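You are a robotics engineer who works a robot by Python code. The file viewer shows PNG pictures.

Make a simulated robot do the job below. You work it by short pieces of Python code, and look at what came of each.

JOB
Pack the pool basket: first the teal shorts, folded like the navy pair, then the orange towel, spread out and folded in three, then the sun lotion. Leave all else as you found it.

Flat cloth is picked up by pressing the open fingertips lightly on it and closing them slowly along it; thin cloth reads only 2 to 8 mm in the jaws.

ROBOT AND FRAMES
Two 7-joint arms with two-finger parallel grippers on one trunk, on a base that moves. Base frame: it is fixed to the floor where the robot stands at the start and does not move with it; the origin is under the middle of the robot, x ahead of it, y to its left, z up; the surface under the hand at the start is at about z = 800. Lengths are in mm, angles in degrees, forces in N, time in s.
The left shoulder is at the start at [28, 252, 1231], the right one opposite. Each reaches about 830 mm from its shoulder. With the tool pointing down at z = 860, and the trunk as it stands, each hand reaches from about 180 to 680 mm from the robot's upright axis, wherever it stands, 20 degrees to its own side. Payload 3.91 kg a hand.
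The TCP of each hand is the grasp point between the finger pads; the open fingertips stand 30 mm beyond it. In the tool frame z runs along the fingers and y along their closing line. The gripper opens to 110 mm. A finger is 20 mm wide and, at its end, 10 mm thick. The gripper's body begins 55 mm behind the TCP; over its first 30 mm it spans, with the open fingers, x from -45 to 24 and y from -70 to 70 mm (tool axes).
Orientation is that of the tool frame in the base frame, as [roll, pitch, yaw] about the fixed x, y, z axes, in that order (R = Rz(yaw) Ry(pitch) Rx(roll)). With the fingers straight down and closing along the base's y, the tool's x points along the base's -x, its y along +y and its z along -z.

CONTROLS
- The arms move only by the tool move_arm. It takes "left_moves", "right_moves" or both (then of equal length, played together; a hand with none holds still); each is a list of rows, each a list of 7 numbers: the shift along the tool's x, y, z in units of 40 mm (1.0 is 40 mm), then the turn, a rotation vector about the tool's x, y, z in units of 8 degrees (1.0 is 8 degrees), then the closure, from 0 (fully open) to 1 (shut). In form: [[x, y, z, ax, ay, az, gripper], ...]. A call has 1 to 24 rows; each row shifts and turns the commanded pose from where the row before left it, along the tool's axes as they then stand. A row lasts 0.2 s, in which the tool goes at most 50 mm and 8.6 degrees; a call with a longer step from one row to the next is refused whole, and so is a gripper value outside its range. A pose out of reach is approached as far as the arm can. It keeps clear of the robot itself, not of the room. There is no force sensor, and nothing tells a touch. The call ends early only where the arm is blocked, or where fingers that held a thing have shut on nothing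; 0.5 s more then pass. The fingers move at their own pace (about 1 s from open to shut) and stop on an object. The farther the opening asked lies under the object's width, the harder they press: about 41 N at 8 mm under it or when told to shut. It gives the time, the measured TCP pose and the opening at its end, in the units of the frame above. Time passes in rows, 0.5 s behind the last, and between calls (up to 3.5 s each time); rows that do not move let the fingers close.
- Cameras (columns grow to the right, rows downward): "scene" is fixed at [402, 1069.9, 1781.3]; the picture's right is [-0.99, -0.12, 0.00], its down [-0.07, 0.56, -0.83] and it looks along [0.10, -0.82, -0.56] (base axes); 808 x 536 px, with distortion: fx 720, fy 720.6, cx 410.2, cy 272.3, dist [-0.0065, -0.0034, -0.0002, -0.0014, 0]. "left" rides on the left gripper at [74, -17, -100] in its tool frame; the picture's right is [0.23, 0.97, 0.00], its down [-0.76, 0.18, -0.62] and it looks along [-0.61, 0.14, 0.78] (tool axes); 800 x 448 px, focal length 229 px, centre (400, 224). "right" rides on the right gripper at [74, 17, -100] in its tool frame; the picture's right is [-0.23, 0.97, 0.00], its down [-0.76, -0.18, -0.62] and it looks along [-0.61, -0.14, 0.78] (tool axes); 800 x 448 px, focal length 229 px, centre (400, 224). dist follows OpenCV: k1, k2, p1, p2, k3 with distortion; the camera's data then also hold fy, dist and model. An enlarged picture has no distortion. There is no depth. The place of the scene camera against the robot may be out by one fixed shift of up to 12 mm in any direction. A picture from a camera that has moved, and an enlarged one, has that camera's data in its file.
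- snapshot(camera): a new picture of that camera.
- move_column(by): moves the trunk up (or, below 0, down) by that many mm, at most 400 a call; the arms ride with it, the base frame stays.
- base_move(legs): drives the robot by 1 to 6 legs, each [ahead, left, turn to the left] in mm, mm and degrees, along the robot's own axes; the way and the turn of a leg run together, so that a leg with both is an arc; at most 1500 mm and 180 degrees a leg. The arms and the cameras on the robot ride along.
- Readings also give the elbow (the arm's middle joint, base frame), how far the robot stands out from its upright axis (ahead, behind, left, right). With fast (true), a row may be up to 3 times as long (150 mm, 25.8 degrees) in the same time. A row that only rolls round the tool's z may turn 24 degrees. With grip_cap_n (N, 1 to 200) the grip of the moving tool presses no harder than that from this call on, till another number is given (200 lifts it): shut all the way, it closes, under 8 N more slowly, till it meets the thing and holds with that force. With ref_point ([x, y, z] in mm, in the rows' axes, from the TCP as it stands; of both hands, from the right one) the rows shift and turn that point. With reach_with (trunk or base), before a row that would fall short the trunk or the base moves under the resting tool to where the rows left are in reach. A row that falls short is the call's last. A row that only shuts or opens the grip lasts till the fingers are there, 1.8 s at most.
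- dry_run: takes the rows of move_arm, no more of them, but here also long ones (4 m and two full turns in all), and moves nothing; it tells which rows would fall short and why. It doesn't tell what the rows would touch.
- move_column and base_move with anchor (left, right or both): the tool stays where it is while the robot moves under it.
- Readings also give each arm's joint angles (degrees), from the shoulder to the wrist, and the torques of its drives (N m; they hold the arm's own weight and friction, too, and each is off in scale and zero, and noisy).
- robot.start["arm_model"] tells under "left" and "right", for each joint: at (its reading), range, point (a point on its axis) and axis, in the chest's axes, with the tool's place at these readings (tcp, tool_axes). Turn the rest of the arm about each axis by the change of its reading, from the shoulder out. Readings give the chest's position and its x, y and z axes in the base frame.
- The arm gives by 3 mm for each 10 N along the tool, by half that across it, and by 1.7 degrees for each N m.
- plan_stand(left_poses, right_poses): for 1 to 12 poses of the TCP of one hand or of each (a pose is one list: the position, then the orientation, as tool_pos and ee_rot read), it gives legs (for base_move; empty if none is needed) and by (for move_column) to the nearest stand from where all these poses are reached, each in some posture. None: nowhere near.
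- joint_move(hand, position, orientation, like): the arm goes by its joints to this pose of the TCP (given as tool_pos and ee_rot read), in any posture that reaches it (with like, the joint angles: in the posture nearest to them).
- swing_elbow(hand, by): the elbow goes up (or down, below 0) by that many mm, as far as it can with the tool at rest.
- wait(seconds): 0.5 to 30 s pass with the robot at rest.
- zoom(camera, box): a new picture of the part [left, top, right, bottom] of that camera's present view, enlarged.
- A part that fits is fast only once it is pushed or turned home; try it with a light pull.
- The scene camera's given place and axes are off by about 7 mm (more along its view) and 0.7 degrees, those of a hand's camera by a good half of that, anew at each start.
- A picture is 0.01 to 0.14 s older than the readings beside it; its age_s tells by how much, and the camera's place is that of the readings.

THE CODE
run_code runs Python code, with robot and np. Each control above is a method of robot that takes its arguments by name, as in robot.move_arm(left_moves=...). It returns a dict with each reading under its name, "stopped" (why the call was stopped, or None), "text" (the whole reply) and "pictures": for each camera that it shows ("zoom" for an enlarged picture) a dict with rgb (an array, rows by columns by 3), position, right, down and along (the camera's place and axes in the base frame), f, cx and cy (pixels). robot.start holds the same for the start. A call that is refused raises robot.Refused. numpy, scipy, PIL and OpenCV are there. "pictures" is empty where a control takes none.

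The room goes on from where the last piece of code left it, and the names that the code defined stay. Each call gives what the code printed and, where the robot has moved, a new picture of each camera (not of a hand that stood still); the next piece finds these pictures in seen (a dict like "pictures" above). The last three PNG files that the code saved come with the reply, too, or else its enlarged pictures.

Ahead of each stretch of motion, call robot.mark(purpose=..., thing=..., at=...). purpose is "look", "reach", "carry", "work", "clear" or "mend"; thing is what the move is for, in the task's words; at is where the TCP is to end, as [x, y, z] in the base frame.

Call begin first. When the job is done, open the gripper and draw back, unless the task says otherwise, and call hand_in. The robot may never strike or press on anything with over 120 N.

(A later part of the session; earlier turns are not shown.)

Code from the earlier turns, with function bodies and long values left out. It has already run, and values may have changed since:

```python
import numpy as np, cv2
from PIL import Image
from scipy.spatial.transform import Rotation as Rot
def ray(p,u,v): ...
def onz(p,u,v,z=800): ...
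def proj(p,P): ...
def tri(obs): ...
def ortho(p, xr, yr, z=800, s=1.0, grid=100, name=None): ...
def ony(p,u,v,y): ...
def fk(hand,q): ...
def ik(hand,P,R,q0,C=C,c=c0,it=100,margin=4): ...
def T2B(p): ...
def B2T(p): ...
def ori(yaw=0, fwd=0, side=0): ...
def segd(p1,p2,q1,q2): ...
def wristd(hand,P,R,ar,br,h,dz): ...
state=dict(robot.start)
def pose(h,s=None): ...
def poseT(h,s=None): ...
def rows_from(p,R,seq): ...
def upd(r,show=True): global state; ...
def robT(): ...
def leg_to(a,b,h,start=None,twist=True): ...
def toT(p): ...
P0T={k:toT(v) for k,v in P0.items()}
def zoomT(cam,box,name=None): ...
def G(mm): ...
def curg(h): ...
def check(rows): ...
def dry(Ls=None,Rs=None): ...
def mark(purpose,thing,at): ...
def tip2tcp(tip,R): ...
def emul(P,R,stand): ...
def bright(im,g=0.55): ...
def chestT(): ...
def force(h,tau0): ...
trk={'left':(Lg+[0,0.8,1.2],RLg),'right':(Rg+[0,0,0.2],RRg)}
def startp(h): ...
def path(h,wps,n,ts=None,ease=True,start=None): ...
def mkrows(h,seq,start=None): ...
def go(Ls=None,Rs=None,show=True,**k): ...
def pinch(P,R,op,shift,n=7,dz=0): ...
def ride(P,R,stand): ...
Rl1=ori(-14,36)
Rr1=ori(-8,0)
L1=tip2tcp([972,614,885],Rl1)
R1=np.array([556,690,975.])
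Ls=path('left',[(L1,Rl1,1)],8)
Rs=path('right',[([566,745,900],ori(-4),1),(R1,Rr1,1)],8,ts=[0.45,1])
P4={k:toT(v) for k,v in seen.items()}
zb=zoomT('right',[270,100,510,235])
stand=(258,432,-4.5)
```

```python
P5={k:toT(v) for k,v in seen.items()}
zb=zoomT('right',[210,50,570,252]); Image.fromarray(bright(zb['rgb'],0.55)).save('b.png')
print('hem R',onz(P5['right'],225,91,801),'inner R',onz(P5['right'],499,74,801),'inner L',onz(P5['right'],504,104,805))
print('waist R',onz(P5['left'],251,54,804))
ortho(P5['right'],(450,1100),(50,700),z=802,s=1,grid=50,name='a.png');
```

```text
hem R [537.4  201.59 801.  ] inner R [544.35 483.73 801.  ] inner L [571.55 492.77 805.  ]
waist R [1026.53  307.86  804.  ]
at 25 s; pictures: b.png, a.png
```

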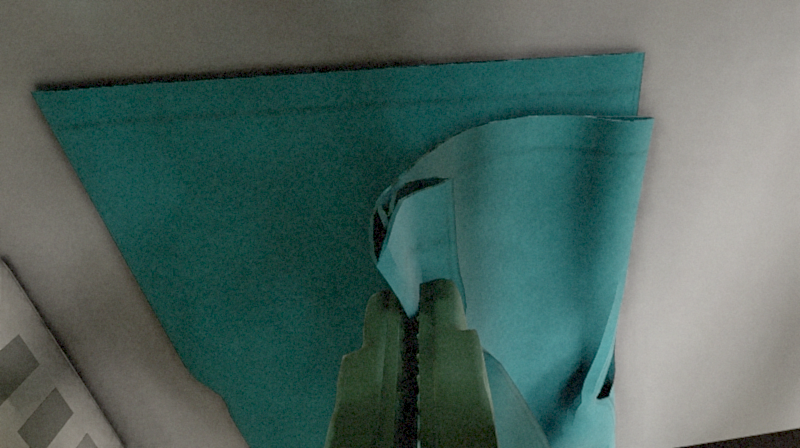

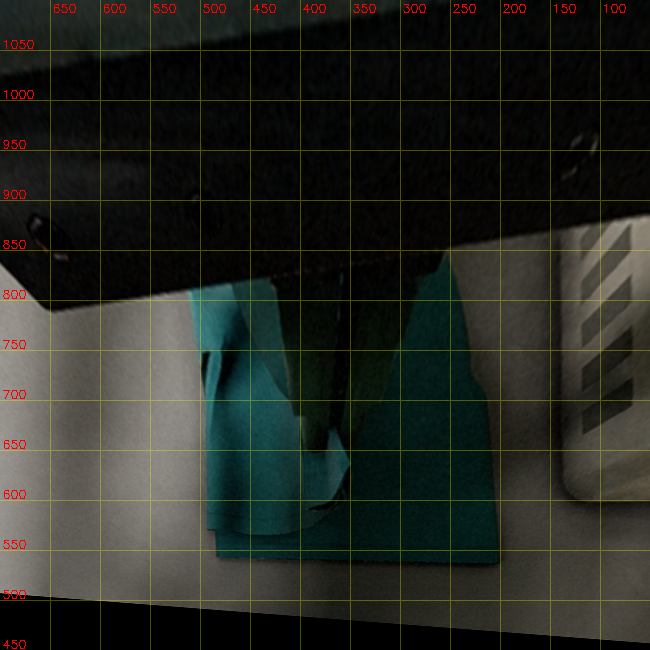

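```python
S0=P0T['scene']
print('rim near-left',tri([(S0,370,430),(P0T['right'],791,48),(P0T['left'],461,233)]))
print('rim near-right',tri([(S0,367,286),(P0T['right'],351,211)]))
for z in (885,895):
    print(z,[onz(S0,u,v,z).round() for u,v in [(372,400),(370,300),(200,439),(340,433),(60,448),(70,367),(240,289)]])
    print(z,[onz(P5['right'],u,v,z).round() for u,v in [(60,202),(130,189),(180,235),(230,290)]])
RLp=ori(0,34,12); RRp=ori(0,0,18)
Lp=tip2tcp([986,380,811],RLp); Rp=np.array([564,262,811.])-30*RRp[:,2]
Ls=path('left',[([985,398,885],ori(0,35,6),1),(Lp,RLp,1)],10,ts=[0.5,1])
Rs=path('right',[([570,303,915],ori(2,0,10),1),(Rp,RRp,1)],10,ts=[0.55,1])
dry(Ls,Rs)
```

```text
rim near-left (array([602.06, 134.91, 880.06]), [4.177924612539914, 2.3189310322813523, 1.9652833154223517])
rim near-right (array([ 609.35, -304.26,  868.73]), [6.46959313636766, 6.469593136367583])
885 [array([595.,  72., 885.]), array([ 598., -223.,  885.]), array([878., 149., 885.]), array([648., 147., 885.]), array([1102.,  158.,  885.]), array([1153.,  -41.,  885.]), array([ 875., -275.,  885.])]
885 [array([608.,  44., 885.]), array([600., 125., 885.]), array([658., 132., 885.]), array([759., 133., 885.])]
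895 [array([594.,  82., 895.]), array([ 597., -209.,  895.]), array([875., 158., 895.]), array([647., 156., 895.]), array([1096.,  167.,  895.]), array([1146.,  -29.,  895.]), array([ 871., -261.,  895.])]
895 [array([603.,  63., 895.]), array([595., 138., 895.]), array([650., 146., 895.]), array([746., 146., 895.])]
{'left_moves': (np.float64(11.9), np.float64(1.6)), 'right_moves': (np.float64(23.0), np.float64(2.7))} every row is in reach
at 25 s; pictures: scene
```

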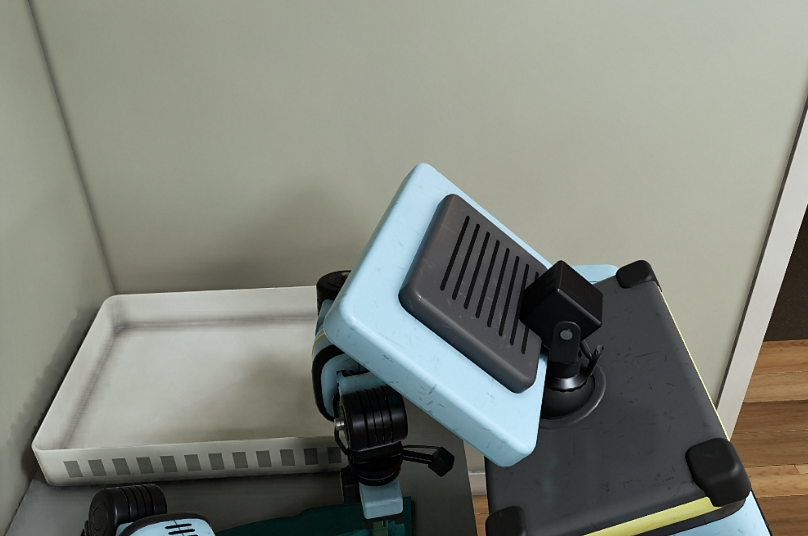

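```python
RRp=ori(0,0,22); Rp=np.array([564,264,813.])-30*RRp[:,2]
Lp=tip2tcp([986,380,814],RLp)
Ls=path('left',[([985,398,885],ori(0,35,6),1),(Lp,RLp,1)],9,ts=[0.5,1])
Rs=path('right',[([570,303,915],ori(2,0,12),1),(Rp,RRp,1)],9,ts=[0.55,1])
mark('work','teal shorts',Rp)
r=go(Ls,Rs)
P6={k:toT(v) for k,v in seen.items()}
za=zoomT('left',[200,40,600,264]); Image.fromarray(bright(za['rgb'],0.7)).save('a.png')
zb=zoomT('right',[280,40,700,275]); Image.fromarray(bright(zb['rgb'],0.5)).save('b.png')
```

```text
t 26.8 stopped None
left T [975.  373.  844.4] z-axis [ 0.56  0.17 -0.81] y-axis [0.   0.98 0.2 ] gap 5.0 q [107.6, -13.7, -95.7, 29.2, -127.6, 66.8, -125.0] tau [23.19, -1.23, 5.28, -2.11, -0.35, -0.07, -0.12]
right T [563.9 251.9 840.9] z-axis [ 0.    0.38 -0.93] y-axis [-0.    0.93  0.38] gap 3.4 q [88.0, 59.1, -80.3, 139.7, 73.4, -69.4, 73.6] tau [9.62, 4.18, 4.76, 3.85, 0.67, -0.14, -0.05]
robot T [255.4 433.6] -4.3 trunk [-383.0, 132.0]
left err [-0.8 -0.9  1.7] 0.2
right err [-0.1 -0.9  0.1] 0.3
at 27 s; pictures: scene, right, left, a.png, b.png
```

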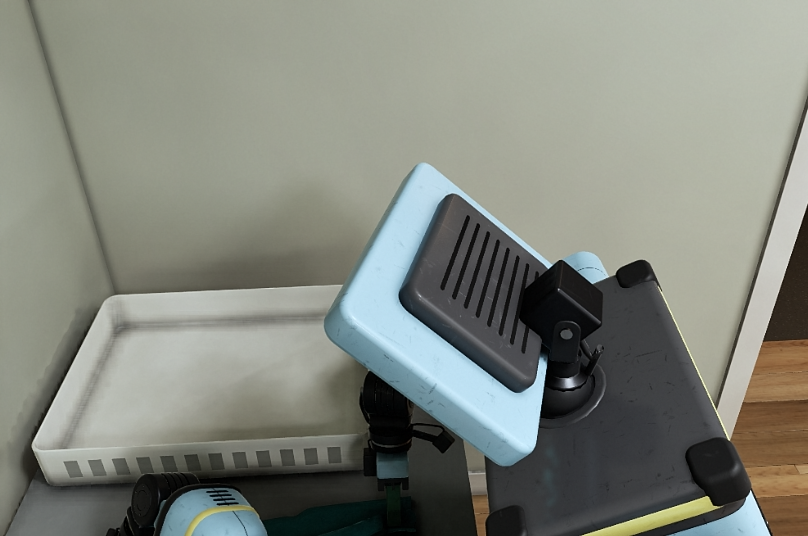

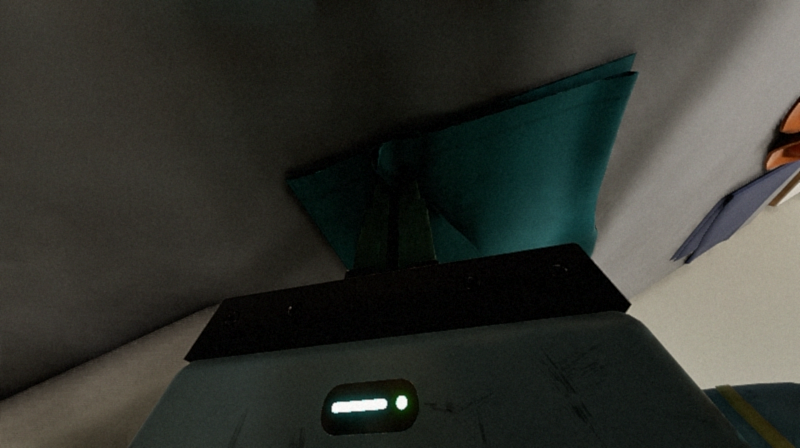

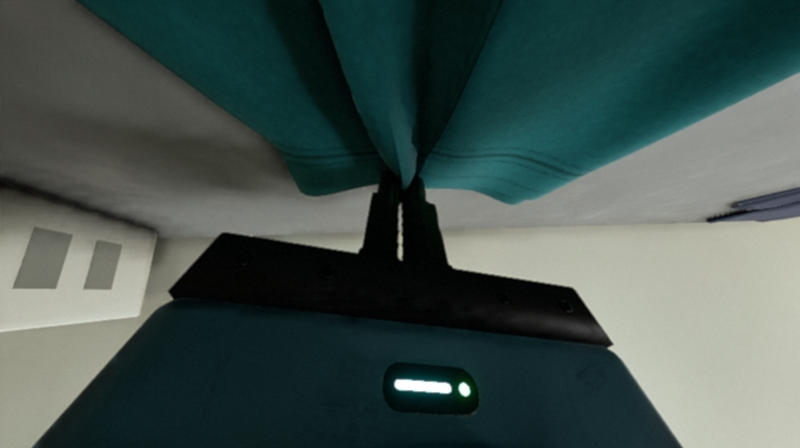

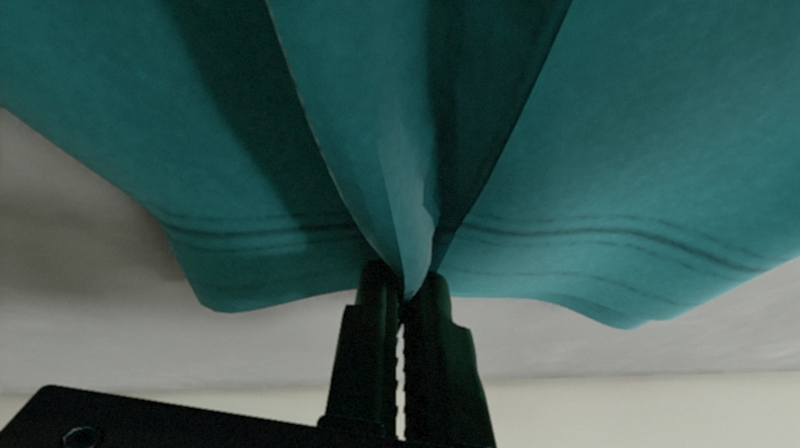

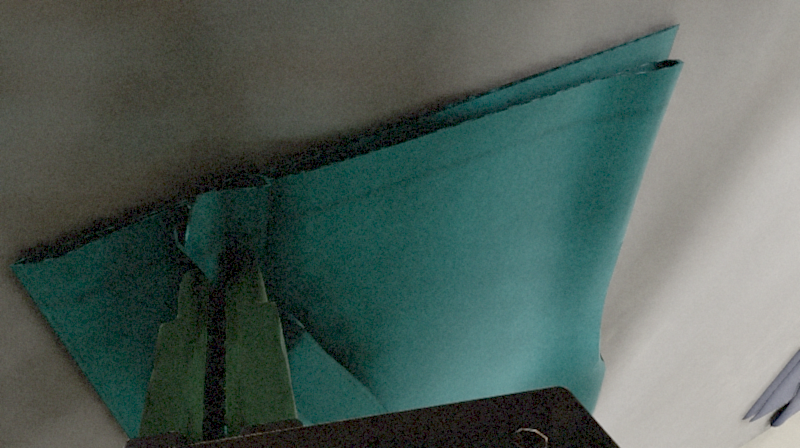

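```python
def fingerF(h,sy=1):
    p,R=startp(h); return p+R@np.array([0,sy*(state[h+'_finger_gap']/2+5),30])
def fromF(F,R,gap,sy=1): return (np.array(F,float)-R@np.array([0,sy*(gap/2+5),30]),R,G(gap))
FL=fingerF('left'); FR=fingerF('right'); print(FL,FR)
db=[0,0,-2,-12,-28,-46,-63,-77,-86,-90]; dz=[1,3,3,3,2,2,2,4,18,42]; gp=[15,30,42,50,55,60,60,60,60,60]
sl=np.interp(db,[-90,0],[-14,12]); sr=np.interp(db,[-90,0],[-10,22])
Ls=[fromF(FL+[0,db[i]*0.95,dz[i]],ori(0,34,sl[i]),gp[i]) for i in range(10)]
Rs=[fromF(FR+[0,db[i]*0.9,dz[i]],ori(0,0,sr[i]),gp[i]) for i in range(10)]
Ls+=path('left',[([905,330,950],ori(0,15,0),G(80))],6,start=Ls[-1])
Rs+=path('right',[([585,200,960],ori(0,10,0),G(80))],6,start=Rs[-1])
dry(Ls,Rs)
print(np.array([s[0] for s in Rs]).round())
```

```text
[992.63 386.41 819.94] [564.   270.21 815.51]
{'left_moves': (np.float64(24.8), np.float64(5.2)), 'right_moves': (np.float64(24.9), np.float64(6.4))} left hand would fall short: row 2, 3, 4, 5, 6, 8, 9, 10 (row 2: the arm would meet the robot's body; short by 6.0 mm and 0.0 degrees; another posture of the arm reaches the last pose; with reach_with the robot looks for a place from which the rows are in reach)
right hand would fall short: row 14 (row 14: joint 4 at its end (1 is at the shoulder); short by 16.0 mm and 3.0 degrees; the last pose is in reach with the trunk moved by 50.0 mm; with reach_with the robot looks for a place from which the rows are in reach)
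[[564. 247. 840.]
 [564. 240. 839.]
 [564. 233. 837.]
 [564. 222. 838.]
 [564. 207. 840.]
 [564. 191. 844.]
 [564. 179. 848.]
 [564. 169. 853.]
 [564. 163. 868.]
 [564. 160. 893.]
 [567. 165. 901.]
 [570. 172. 913.]
 [574. 180. 927.]
 [579. 188. 940.]
 [582. 195. 952.]
 [585. 200. 960.]]
at 27 s; pictures: scene
```

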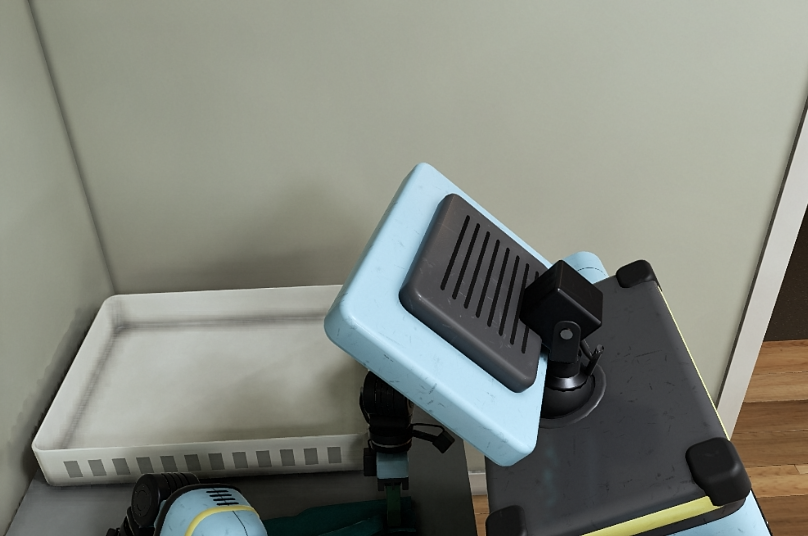

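```python
db=[0,0,-2,-12,-28,-46,-63,-77,-85]; dz=[1,3,3,3,2,2,2,4,20]; gp=[14,26,38,46,50,50,50,50,50]
sl=[9,6,3,-1,-6,-12,-17,-22,-25]; sr=[17,11,5,0,-4,-7,-9,-10,-10]
Ls=[fromF(FL+[0,db[i]*0.95,dz[i]],ori(0,34,sl[i]),gp[i]) for i in range(9)]
Rs=[fromF(FR+[0,db[i]*0.9,dz[i]],ori(0,0,sr[i]),gp[i]) for i in range(9)]
RM=ori(90,0,0)
Ls+=path('left',[([945,315,905],ori(18,26,-20),G(60)),([745,488,925],RM,G(85))],15,ts=[0.22,1],start=Ls[-1],ease=False)
Rs+=path('right',[([590,180,915],ori(18,0,-8),G(60)),([745,245,935],RM,G(85))],15,ts=[0.22,1],start=Rs[-1],ease=False)
dry(Ls,Rs)
```

```text
{'left_moves': (np.float64(30.0), np.float64(6.2)), 'right_moves': (np.float64(18.5), np.float64(6.2))} every row is in reach
at 27 s; pictures: scene
```

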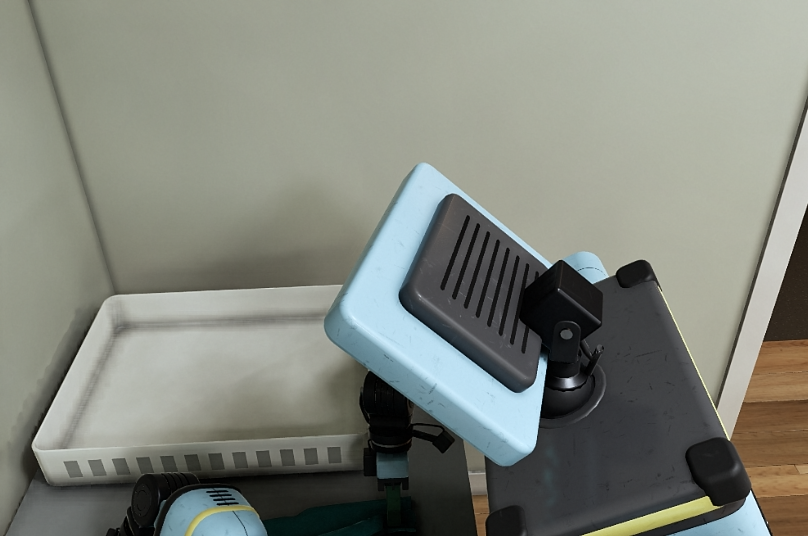

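```python
mark('clear','teal shorts',Rs[11][0])
r=go(Ls[:12],Rs[:12])
P7={k:toT(v) for k,v in seen.items()}
Image.fromarray(bright(P7['right']['rgb'],0.6)).save('b.png')
```

```text
t 29.9 stopped None
left T [948.6 311.4 904. ] z-axis [ 0.44 -0.19 -0.88] y-axis [-0.29  0.9  -0.34] gap 58.8 q [110.3, -7.5, -82.1, 42.6, -117.2, 65.6, -101.5] tau [24.74, -1.47, 8.71, -0.02, -0.08, -0.3, -0.07]
right T [587.3 178.6 913.1] z-axis [ 0.   -0.14 -0.99] y-axis [-0.28  0.95 -0.13] gap 59.1 q [107.6, 53.5, -82.0, 138.5, 83.8, -102.1, 63.6] tau [13.73, 1.35, 7.26, 0.78, -0.38, -0.32, 0.05]
robot T [255.4 433.6] -4.3 trunk [-383.0, 132.0]
left err [ 0.2 -0.8  0.2] 0.4
right err [ 0.  -0.3 -0.4] 0.3
at 30 s; pictures: scene, right, left, b.png
```

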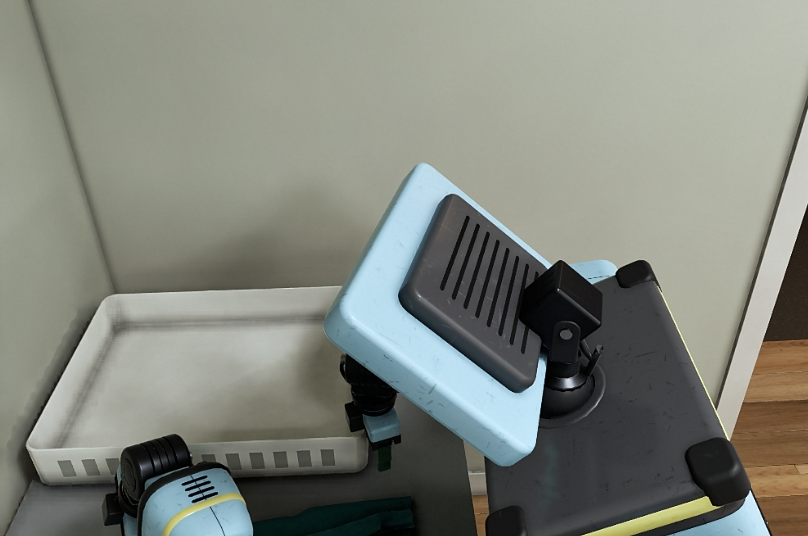

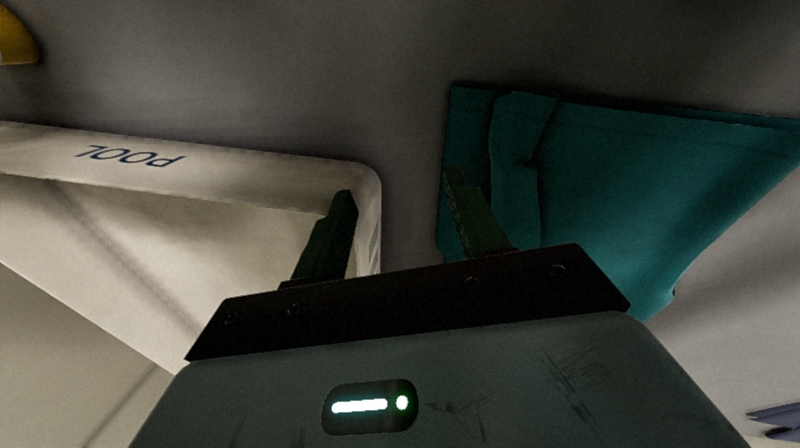

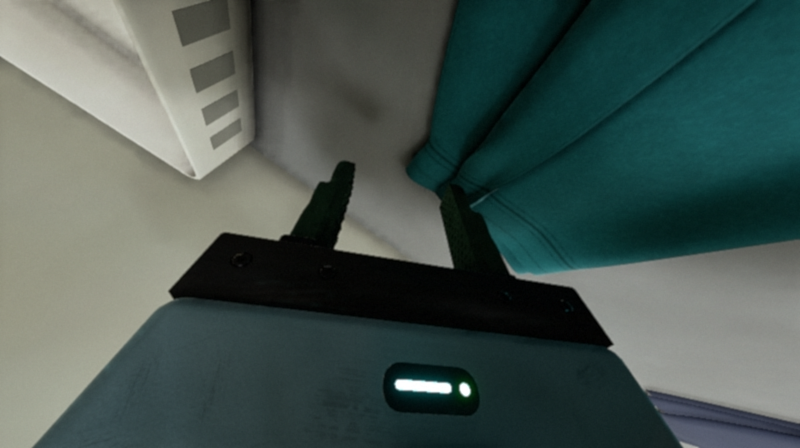

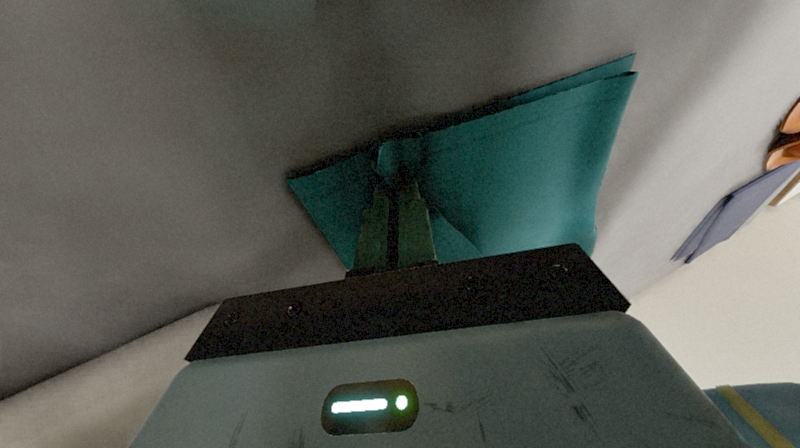

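```python
def pics(r=None):
    src=r['pictures'] if r else seen
    return {k:toT(v) for k,v in src.items()}
P7=pics()
zb=zoomT('right',[420,60,780,262]); Image.fromarray(bright(zb['rgb'],0.55)).save('b.png')
za=zoomT('left',[380,0,800,235]); Image.fromarray(bright(za['rgb'],0.7)).save('a.png')
o1=ortho(P7['right'],(500,1080),(100,560),z=808,s=1,grid=50)
o2=ortho(P7['left'],(500,1080),(100,560),z=808,s=1,grid=50)
o3=ortho(P7['scene'],(500,1080),(100,560),z=808,s=1,grid=50)
Image.fromarray(bright(np.hstack([o1,o2,o3]),0.6)).save('c.png')
print(onz(P7['scene'],27,443,887),onz(S0,33,443,887))
```

```text
[1158.47  146.62  887.  ] [1148.65  147.06  887.  ]
at 30 s; pictures: b.png, a.png, c.png
```

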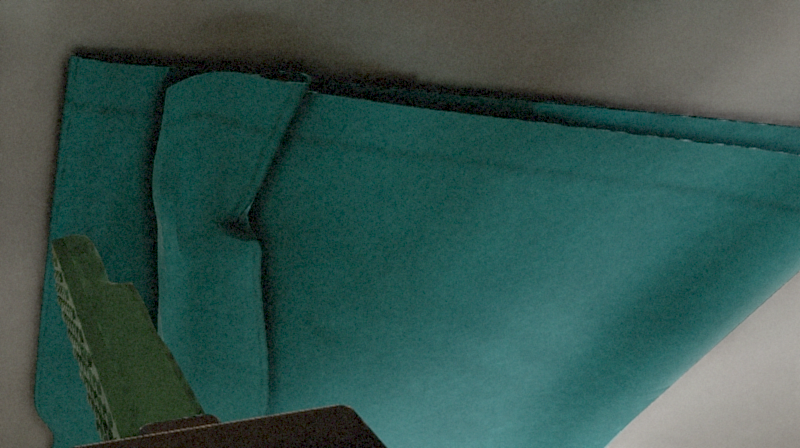

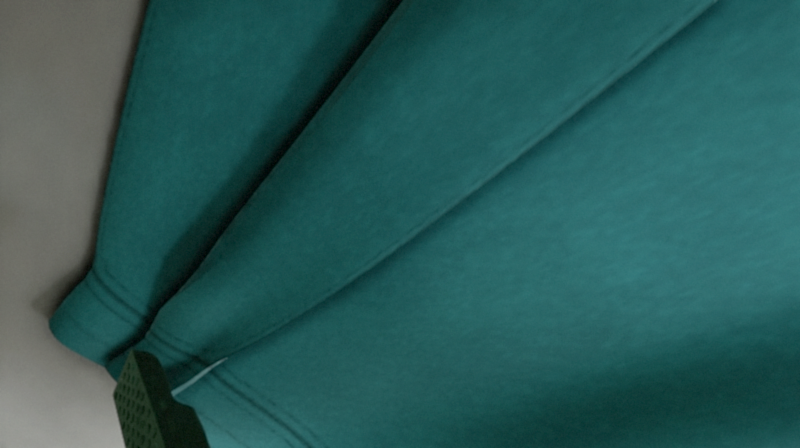

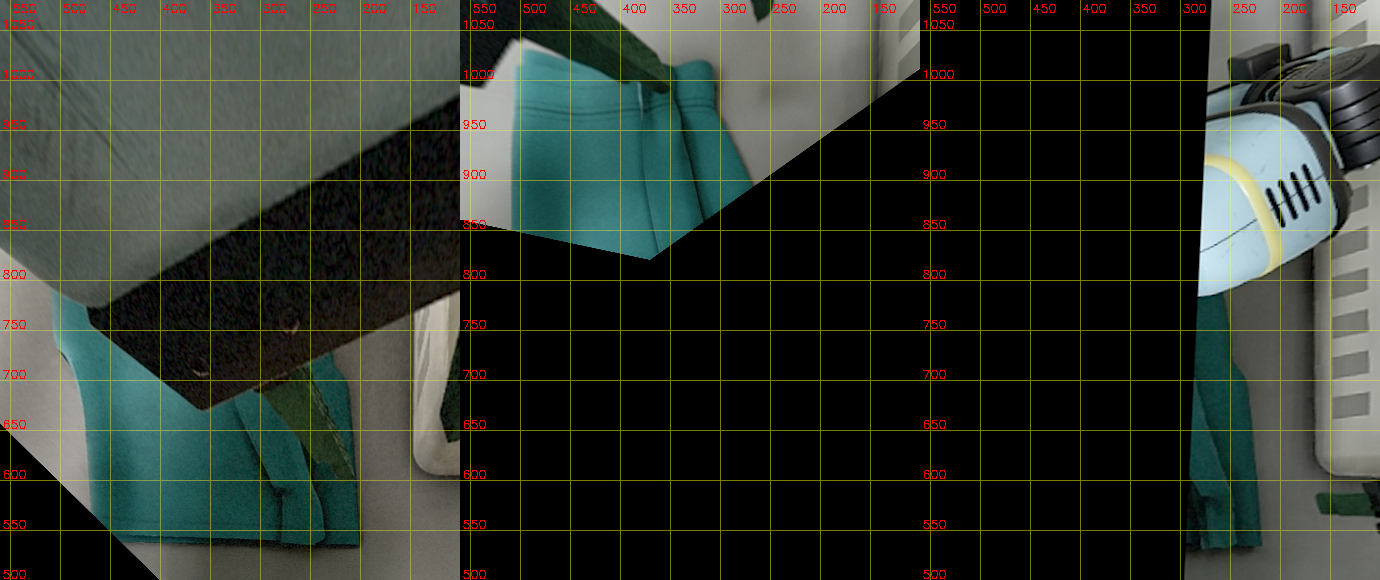

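```python
RLm=ori(90,0,-22); RRm=ori(90,0,5)
Lm=tip2tcp([749,472,803],RLm); Rm=tip2tcp([747,386,804],RRm)
print(Lm,Rm,RLm[:,0],RRm[:,0])
Ls=path('left',[([850,450,915],ori(55,10,-22),G(75)),(Lm+[0,4,35],RLm,G(84)),(Lm,RLm,G(84))],17,ts=[0.42,0.8,1])
Rs=path('right',[([630,262,925],ori(45,0,0),G(85)),(Rm+[0,-4,45],RRm,G(110)),(Rm,RRm,G(110))],17,ts=[0.36,0.8,1])
dry(Ls,Rs)
Re=ori(90,0,-5)
dry(Ls+[Ls[-1]],Rs+[(tip2tcp([747,210,807],Re),Re,0)])
```

```text
[749.   475.82 833.81] [747.   391.35 834.58] [-0.   -0.93  0.37] [-0.   -1.   -0.09]
{'left_moves': (np.float64(28.2), np.float64(7.2)), 'right_moves': (np.float64(37.9), np.float64(7.6))} every row is in reach
{'left_moves': (np.float64(28.2), np.float64(7.2)), 'right_moves': (np.float64(186.7), np.float64(10.0))} every row is in reach
at 30 s; pictures: scene
```

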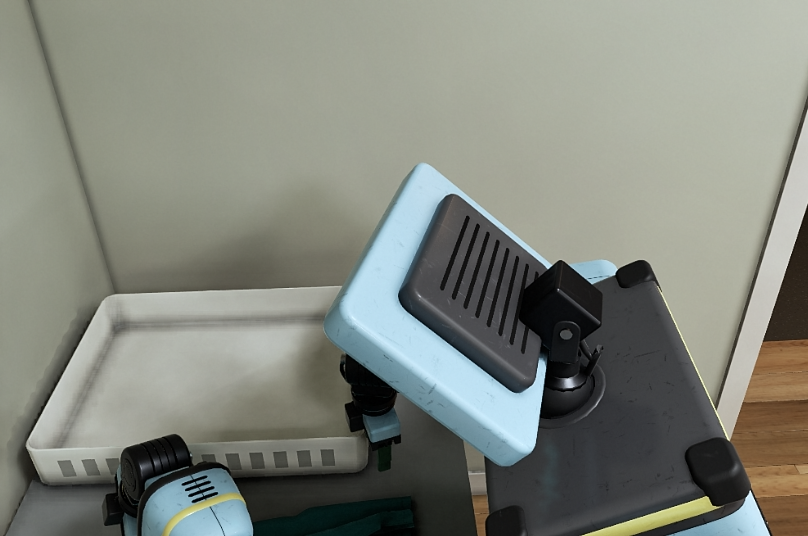

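```python
RLm=ori(90,0,-28); RRm=ori(90,0,12)
Lm=tip2tcp([749,473,803],RLm); Rm=tip2tcp([747,370,804],RRm)
print(Lm,Rm)
Ls=path('left',[([850,455,915],ori(55,10,-26),G(75)),(Lm+[0,4,35],RLm,G(84)),(Lm,RLm,G(84))],17,ts=[0.42,0.8,1])
Rs=path('right',[([630,258,925],ori(45,0,4),G(85)),(Rm+[0,-4,45],RRm,G(110)),(Rm,RRm,G(110))],17,ts=[0.38,0.8,1])
dry(Ls,Rs)
mark('mend','teal shorts',Rm)
r=go(Ls,Rs)
P8=pics(r)
Image.fromarray(bright(np.vstack([P8['right']['rgb'],P8['left']['rgb']]),0.6)).save('b.png')
```

```text
[749.   480.02 833.24] [747.   371.59 835.01]
{'left_moves': (np.float64(28.2), np.float64(7.4)), 'right_moves': (np.float64(37.7), np.float64(8.0))} every row is in reach
t 33.7 stopped None
left T [748.9 479.  835.7] z-axis [ 0.   -0.47 -0.88] y-axis [-1.  0. -0.] gap 84.0 q [84.5, 36.9, -66.1, 105.7, -103.5, 73.0, -25.5] tau [14.91, 0.41, 8.57, 0.6, 0.15, -0.07, -0.13]
right T [746.3 370.9 834.9] z-axis [ 0.    0.21 -0.98] y-axis [-1. -0. -0.] gap 110.0 q [101.0, 21.4, -84.1, 94.8, 78.3, -79.6, -22.4] tau [17.78, 0.07, 8.48, 1.11, 0.04, -0.08, 0.04]
robot T [255.4 433.6] -4.3 trunk [-383.0, 132.0]
left err [-0.1 -1.   2.5] 0.2
right err [-0.7 -0.7 -0.1] 0.2
Traceback (most recent call last):
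  File "code32", line 11, in <module>
    Image.fromarray(bright(np.vstack([P8['right']['rgb'],P8['left']['rgb']]),0.6)).save('b.png')
                                      ~~^^^^^^^^^
KeyError: 'right'
at 34 s; pictures: scene, right, left
```

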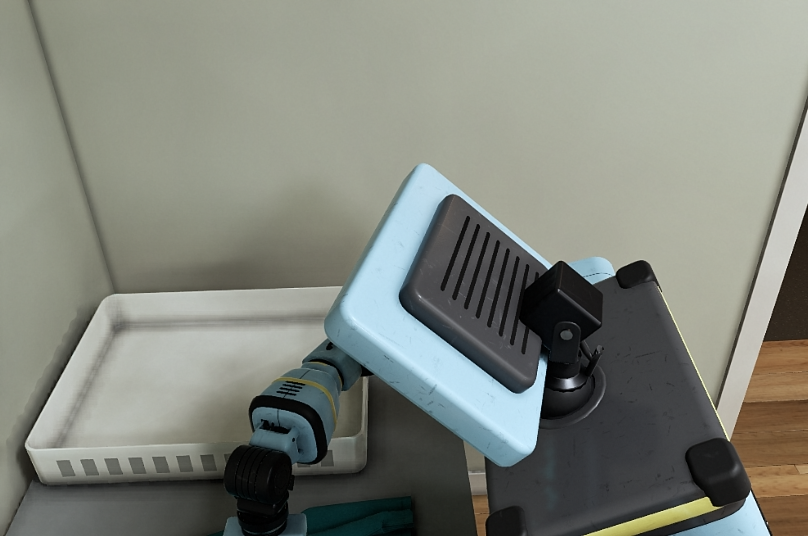

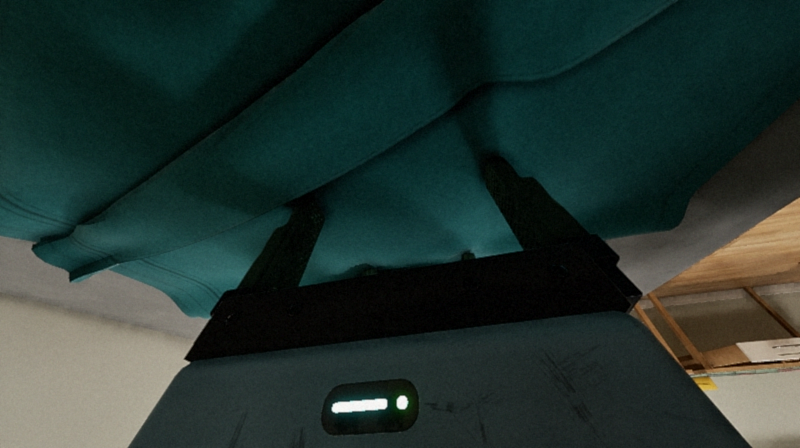

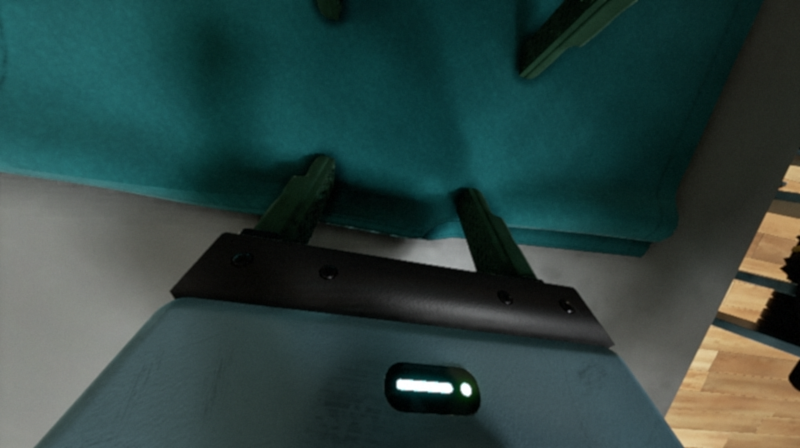

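```python
Re=ori(90,0,-3); Rend=tip2tcp([747,252,804],Re); Rend[2]=834
Rs=path('right',[(Rend,Re,0)],9)
Ls=[(Lm-[0,0,1.5],RLm,G(84))]*9
mark('mend','teal shorts',Rend)
r=go(Ls,Rs)
```

```text
t 35.9 stopped None
left T [749.  478.8 835.5] z-axis [-0.   -0.47 -0.88] y-axis [-1.  0. -0.] gap 83.7 q [84.3, 36.9, -66.1, 105.5, -103.5, 72.8, -25.8] tau [14.69, 0.79, 7.4, 0.07, 0.04, 0.36, -0.07]
right T [747.  244.9 834. ] z-axis [-0.   -0.05 -1.  ] y-axis [-1.  0.  0.] gap 110.0 q [104.6, 33.0, -88.1, 99.6, 76.5, -88.9, -27.5] tau [18.09, 1.36, 6.92, 0.61, -0.18, -0.44, -0.2]
robot T [255.4 433.6] -4.3 trunk [-383.0, 132.0]
left err [-0.  -1.2  3.8] 0.4
right err [ 0.  -0.7  0. ] 0.2
at 36 s; pictures: scene, right
```

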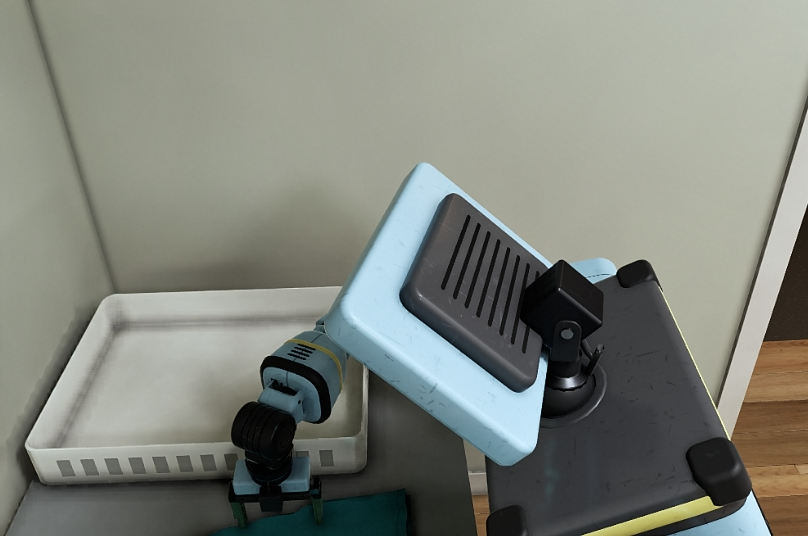

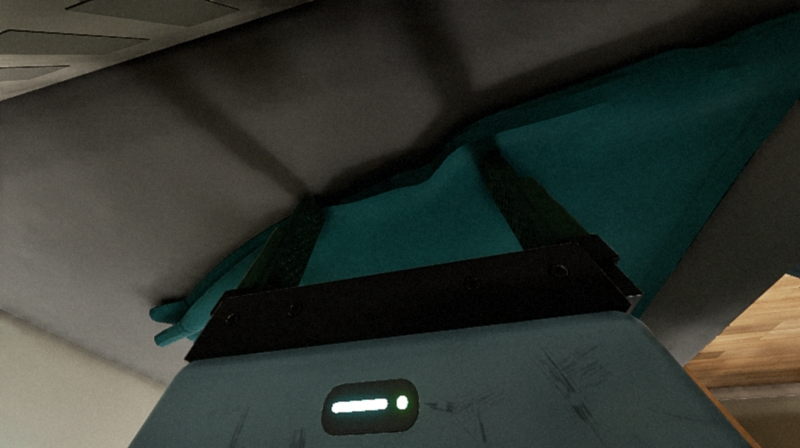

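```python
P9=pics()
zb=zoomT('right',[130,110,530,350]); Image.fromarray(bright(zb['rgb'],0.5)).save('b.png')
zs=zoomT('scene',[190,440,430,536]); Image.fromarray(bright(zs['rgb'],0.7)).save('a.png')
sl_=toT(robot.snapshot(camera='left')['pictures']['left'])
o1=ortho(P9['right'],(480,1080),(130,580),z=806,s=1,grid=50)
o2=ortho(sl_,(480,1080),(130,580),z=806,s=1,grid=50)
o3=ortho(zs,(480,1080),(130,580),z=806,s=1,grid=50)
Image.fromarray(bright(np.hstack([o1,o2,o3]),0.6)).save('c.png')
```

```text
at 36 s; pictures: b.png, a.png, c.png
```

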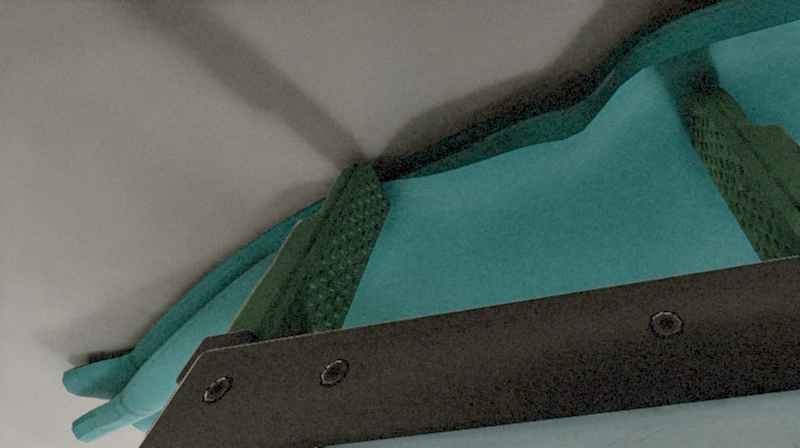

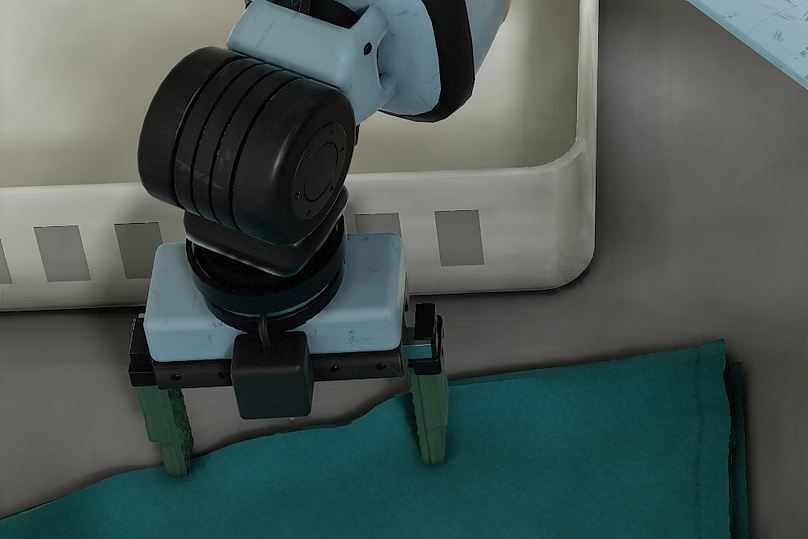

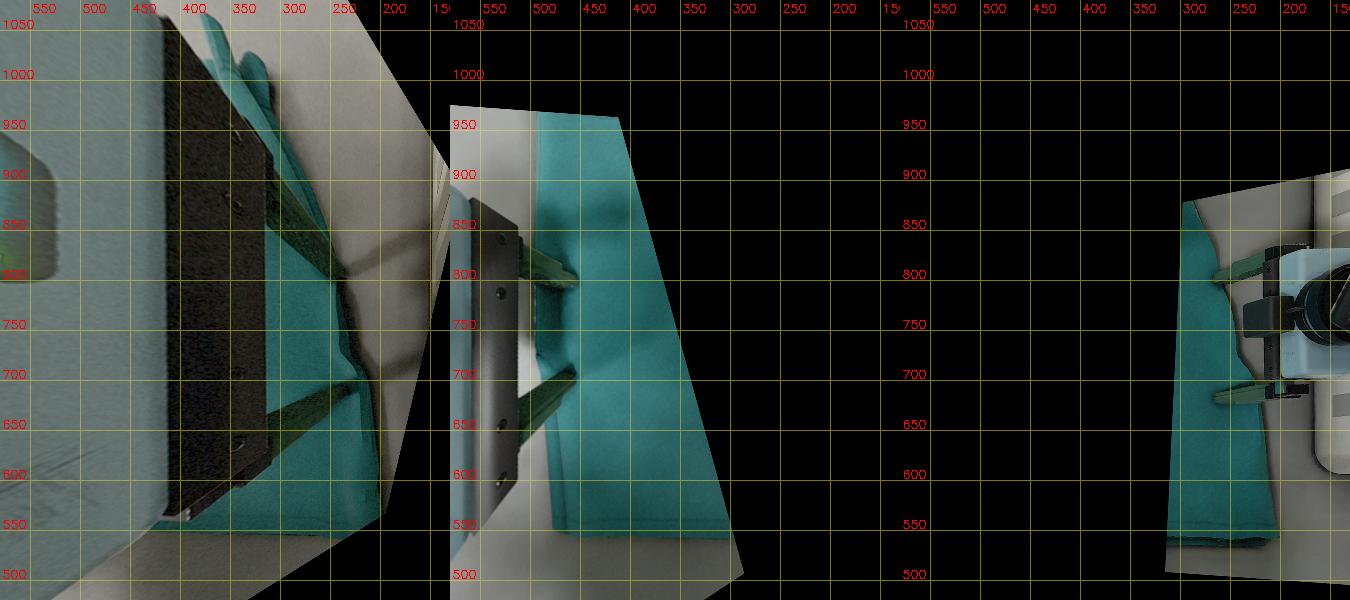

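```python
RRm=ori(90,0,0); Rm=np.array([749,260,830.5])
Rs=[([747,247,845],ori(90,0,-2),G(104)),([748,255,849],ori(90,0,-1),G(90)),([749,260,843],RRm,G(84)),(Rm+[0,0,3],RRm,G(84)),(Rm,RRm,G(84)),(Rm,RRm,G(84))]
Lp=trk['left'][0].copy()
Ls=[(Lp,RLm,G(84))]*6
Ls+=pinch(Lp,RLm,84,0,n=11); Rs+=pinch(Rm,RRm,84,0,n=11)
Ls+=Ls[-1:]; Rs+=Rs[-1:]
mark('reach','teal shorts',Rm)
r=go(Ls,Rs)
zs=zoomT('scene',[190,440,430,536]); Image.fromarray(bright(zs['rgb'],0.7)).save('a.png')
zb=zoomT('right',[250,90,550,260]); Image.fromarray(bright(zb['rgb'],0.5)).save('b.png')
```

```text
t 41.4 stopped None
left T [749.1 478.5 836.6] z-axis [ 0.01 -0.47 -0.88] y-axis [-1.    0.   -0.01] gap 9.8 q [84.4, 36.9, -66.1, 105.8, -103.9, 72.8, -25.5] tau [13.51, 0.41, 6.72, -0.36, 0.08, 0.45, -0.12]
right T [749.7 260.2 834.8] z-axis [ 0.01 -0.   -1.  ] y-axis [-1.    0.   -0.01] gap 10.9 q [104.6, 32.0, -87.9, 99.0, 77.3, -86.6, -27.1] tau [13.97, -0.45, 5.87, 0.82, 0.3, 0.01, -0.04]
robot T [255.4 433.6] -4.3 trunk [-383.0, 132.0]
left err [ 0.1 -1.5  4.9] 0.6
right err [0.7 0.2 4.3] 0.4
at 41 s; pictures: scene, right, left, a.png, b.png
```

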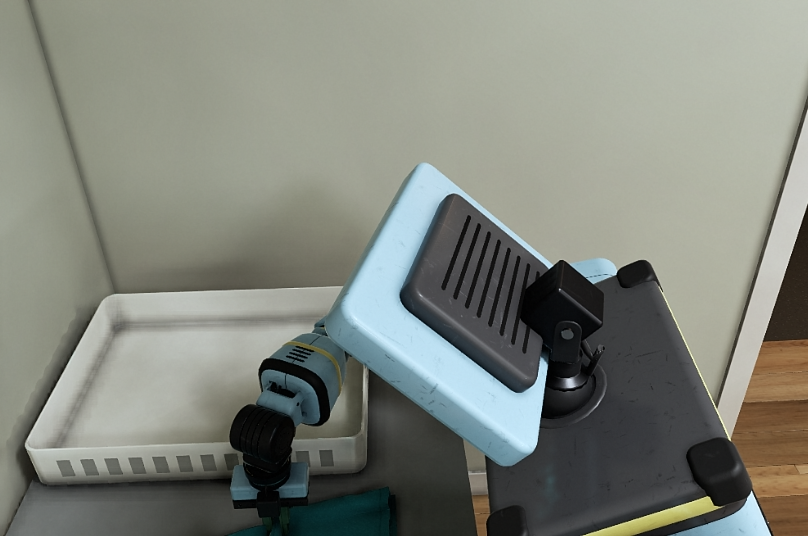

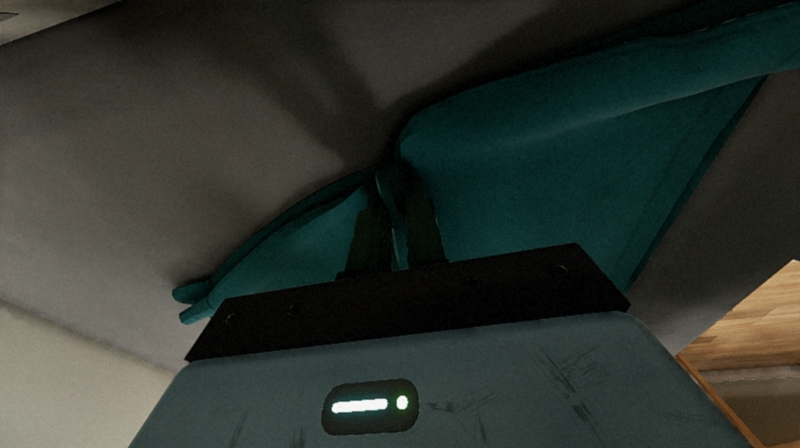

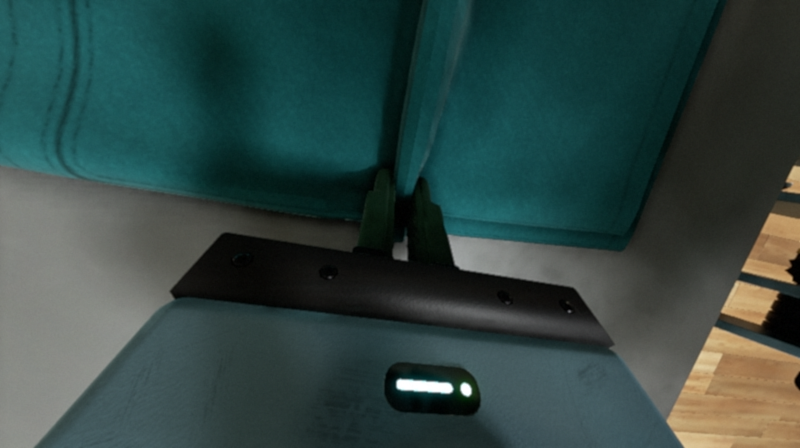

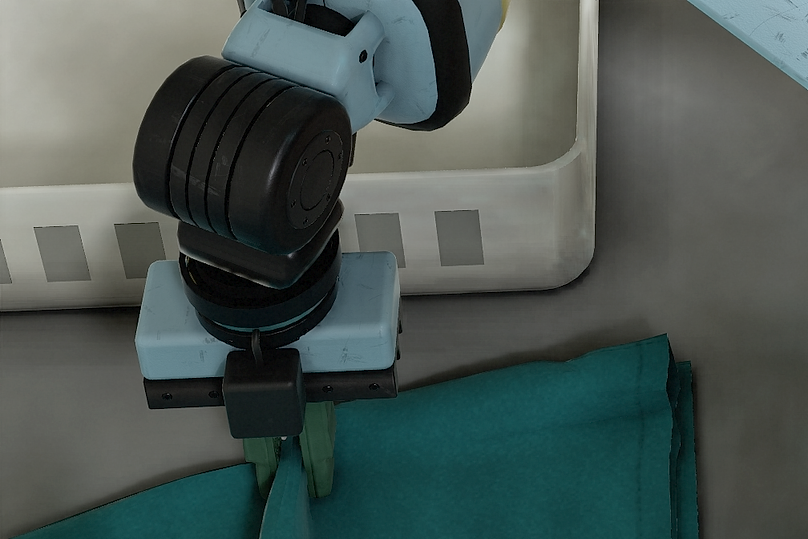

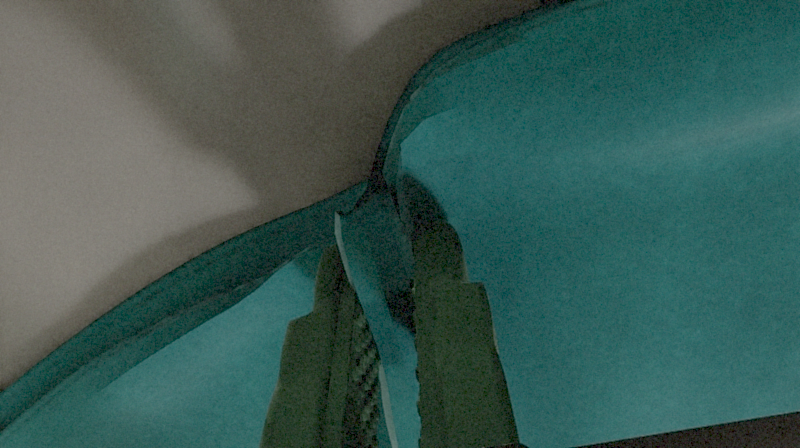

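```python
print('baseboard foot',[onz(S0,u,v,0).round() for u,v in [(480,494),(595,488)]], onz(P0T['left'],292,72,0).round(), onz(P0T['right'],322,36,0).round())
print('right leg',[onz(P0T['left'],u,v,0).round() for u,v in [(322,63),(330,66),(330,76)]])
zl=zoomT('left',[660,140,800,448]); Image.fromarray(bright(zl['rgb'],0.7)).save('a.png')
cl=pics()['left']
ortho(cl,(-100,800),(-100,900),z=100,s=1.3,grid=100,name='b.png')
print(robT(),state['stands out'])
```

```text
baseboard foot [array([ 293., -418.,    0.]), array([ -61., -423.,    0.])] [ 488. -442.    0.] [ 339. -446.    0.]
right leg [array([ 448., -309.,    0.]), array([ 456., -277.,    0.]), array([ 492., -281.,    0.])]
(np.float64(255.4484149556245), np.float64(433.60096551629016), np.float64(-4.300000000000001)) [560.0, 300.0, 510.0, 470.0]
at 41 s; pictures: a.png, b.png
```

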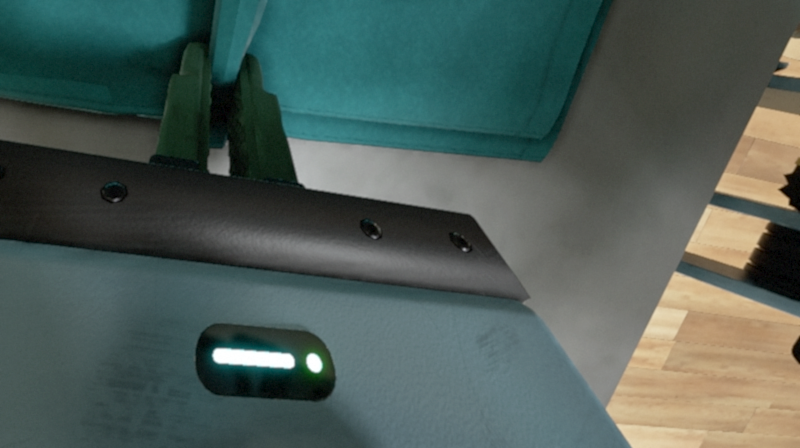

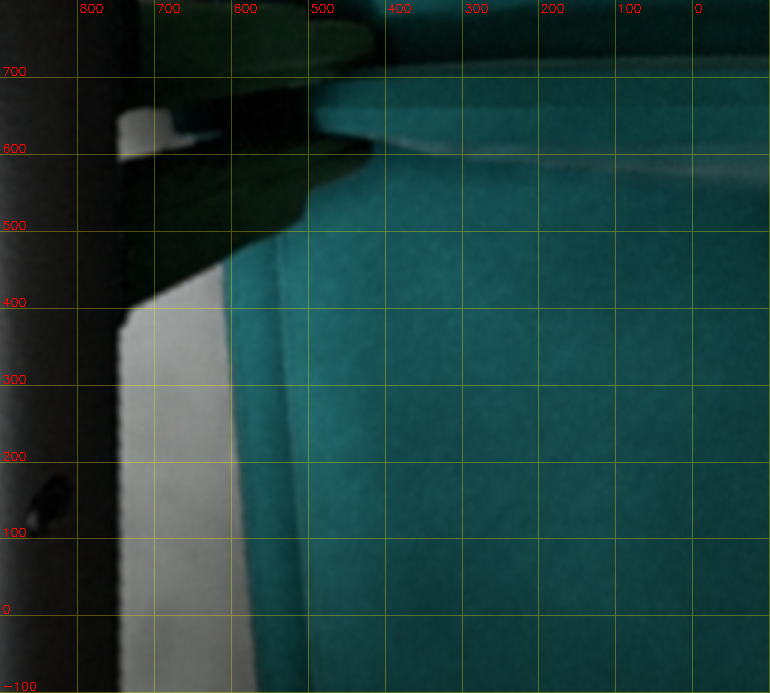

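```python
a0,b0,h0=robT(); Mr=Rot.from_euler('z',-h0,degrees=True).as_matrix()
for z in (60,120,180):
    print(z,[(Mr@(onz(zl,u,v,z)-[a0,b0,0])).round()[:2] for u,v in [(680,266),(800,312),(712,200),(800,228),(765,80),(745,255)]])
RL2=ori(90,12,-20); RR2=ori(90,12,0)
def oriM(fw,side): # closing along a, lean fw about b, side about a
    return Rot.from_euler('y',-fw,degrees=True).as_matrix()@ori(90,0,side)
def tipP(t,R): return np.array(t,float)-30*R[:,2]
RL2=oriM(15,-22); RR2=oriM(15,0)
L2=tipP([790,466,1150],RL2); R2=tipP([790,260,1150],RR2)
print(startp('left')[0]+30*RLm[:,2])
Ls=path('left',[(tipP([749,466,930],oriM(3,-26)),oriM(3,-26),1),(L2,RL2,1)],14,ts=[0.38,1])
Rs=path('right',[(tipP([749,260,930],oriM(3,0)),oriM(3,0),1),(R2,RR2,1)],14,ts=[0.38,1])
dry(Ls,Rs)
for stand in [(285,90,-4.3),(290,80,0),(290,110,-8)]:
    A=[];B=[]
    for a,z,fw in [(1030,1070,24),(1000,1010,26),(900,905,28),(795,816,30)]:
        A.append((*emul(tipP([a,32,z],oriM(fw,-18)),oriM(fw,-18),stand),1)); B.append((*emul(tipP([a,-174,z],oriM(fw,0)),oriM(fw,0),stand),1))
    print(stand); dry(Ls+A,Rs+B)
```

```text
60 [array([-1357.,   287.]), array([-2006.,   349.]), array([-1340.,    35.]), array([-1771.,    43.]), array([-1292.,  -375.]), array([-1603.,   189.])]
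120 [array([-1232.,   272.]), array([-1838.,   330.]), array([-1216.,    37.]), array([-1619.,    44.]), array([-1172.,  -346.]), array([-1462.,   181.])]
180 [array([-1108.,   257.]), array([-1670.,   311.]), array([-1093.,    39.]), array([-1468.,    46.]), array([-1052.,  -316.]), array([-1322.,   173.])]
[749.   465.94 805.26]
{'left_moves': (np.float64(31.2), np.float64(1.8)), 'right_moves': (np.float64(31.4), np.float64(1.7))} every row is in reach
(285, 90, -4.3)
{'left_moves': (np.float64(239.8), np.float64(9.8)), 'right_moves': (np.float64(239.3), np.float64(9.0))} every row is in reach
(290, 80, 0)
{'left_moves': (np.float64(252.4), np.float64(10.2)), 'right_moves': (np.float64(238.8), np.float64(10.0))} every row is in reach
(290, 110, -8)
{'left_moves': (np.float64(228.9), np.float64(11.0)), 'right_moves': (np.float64(240.9), np.float64(9.7))} every row is in reach
at 41 s; pictures: scene
```

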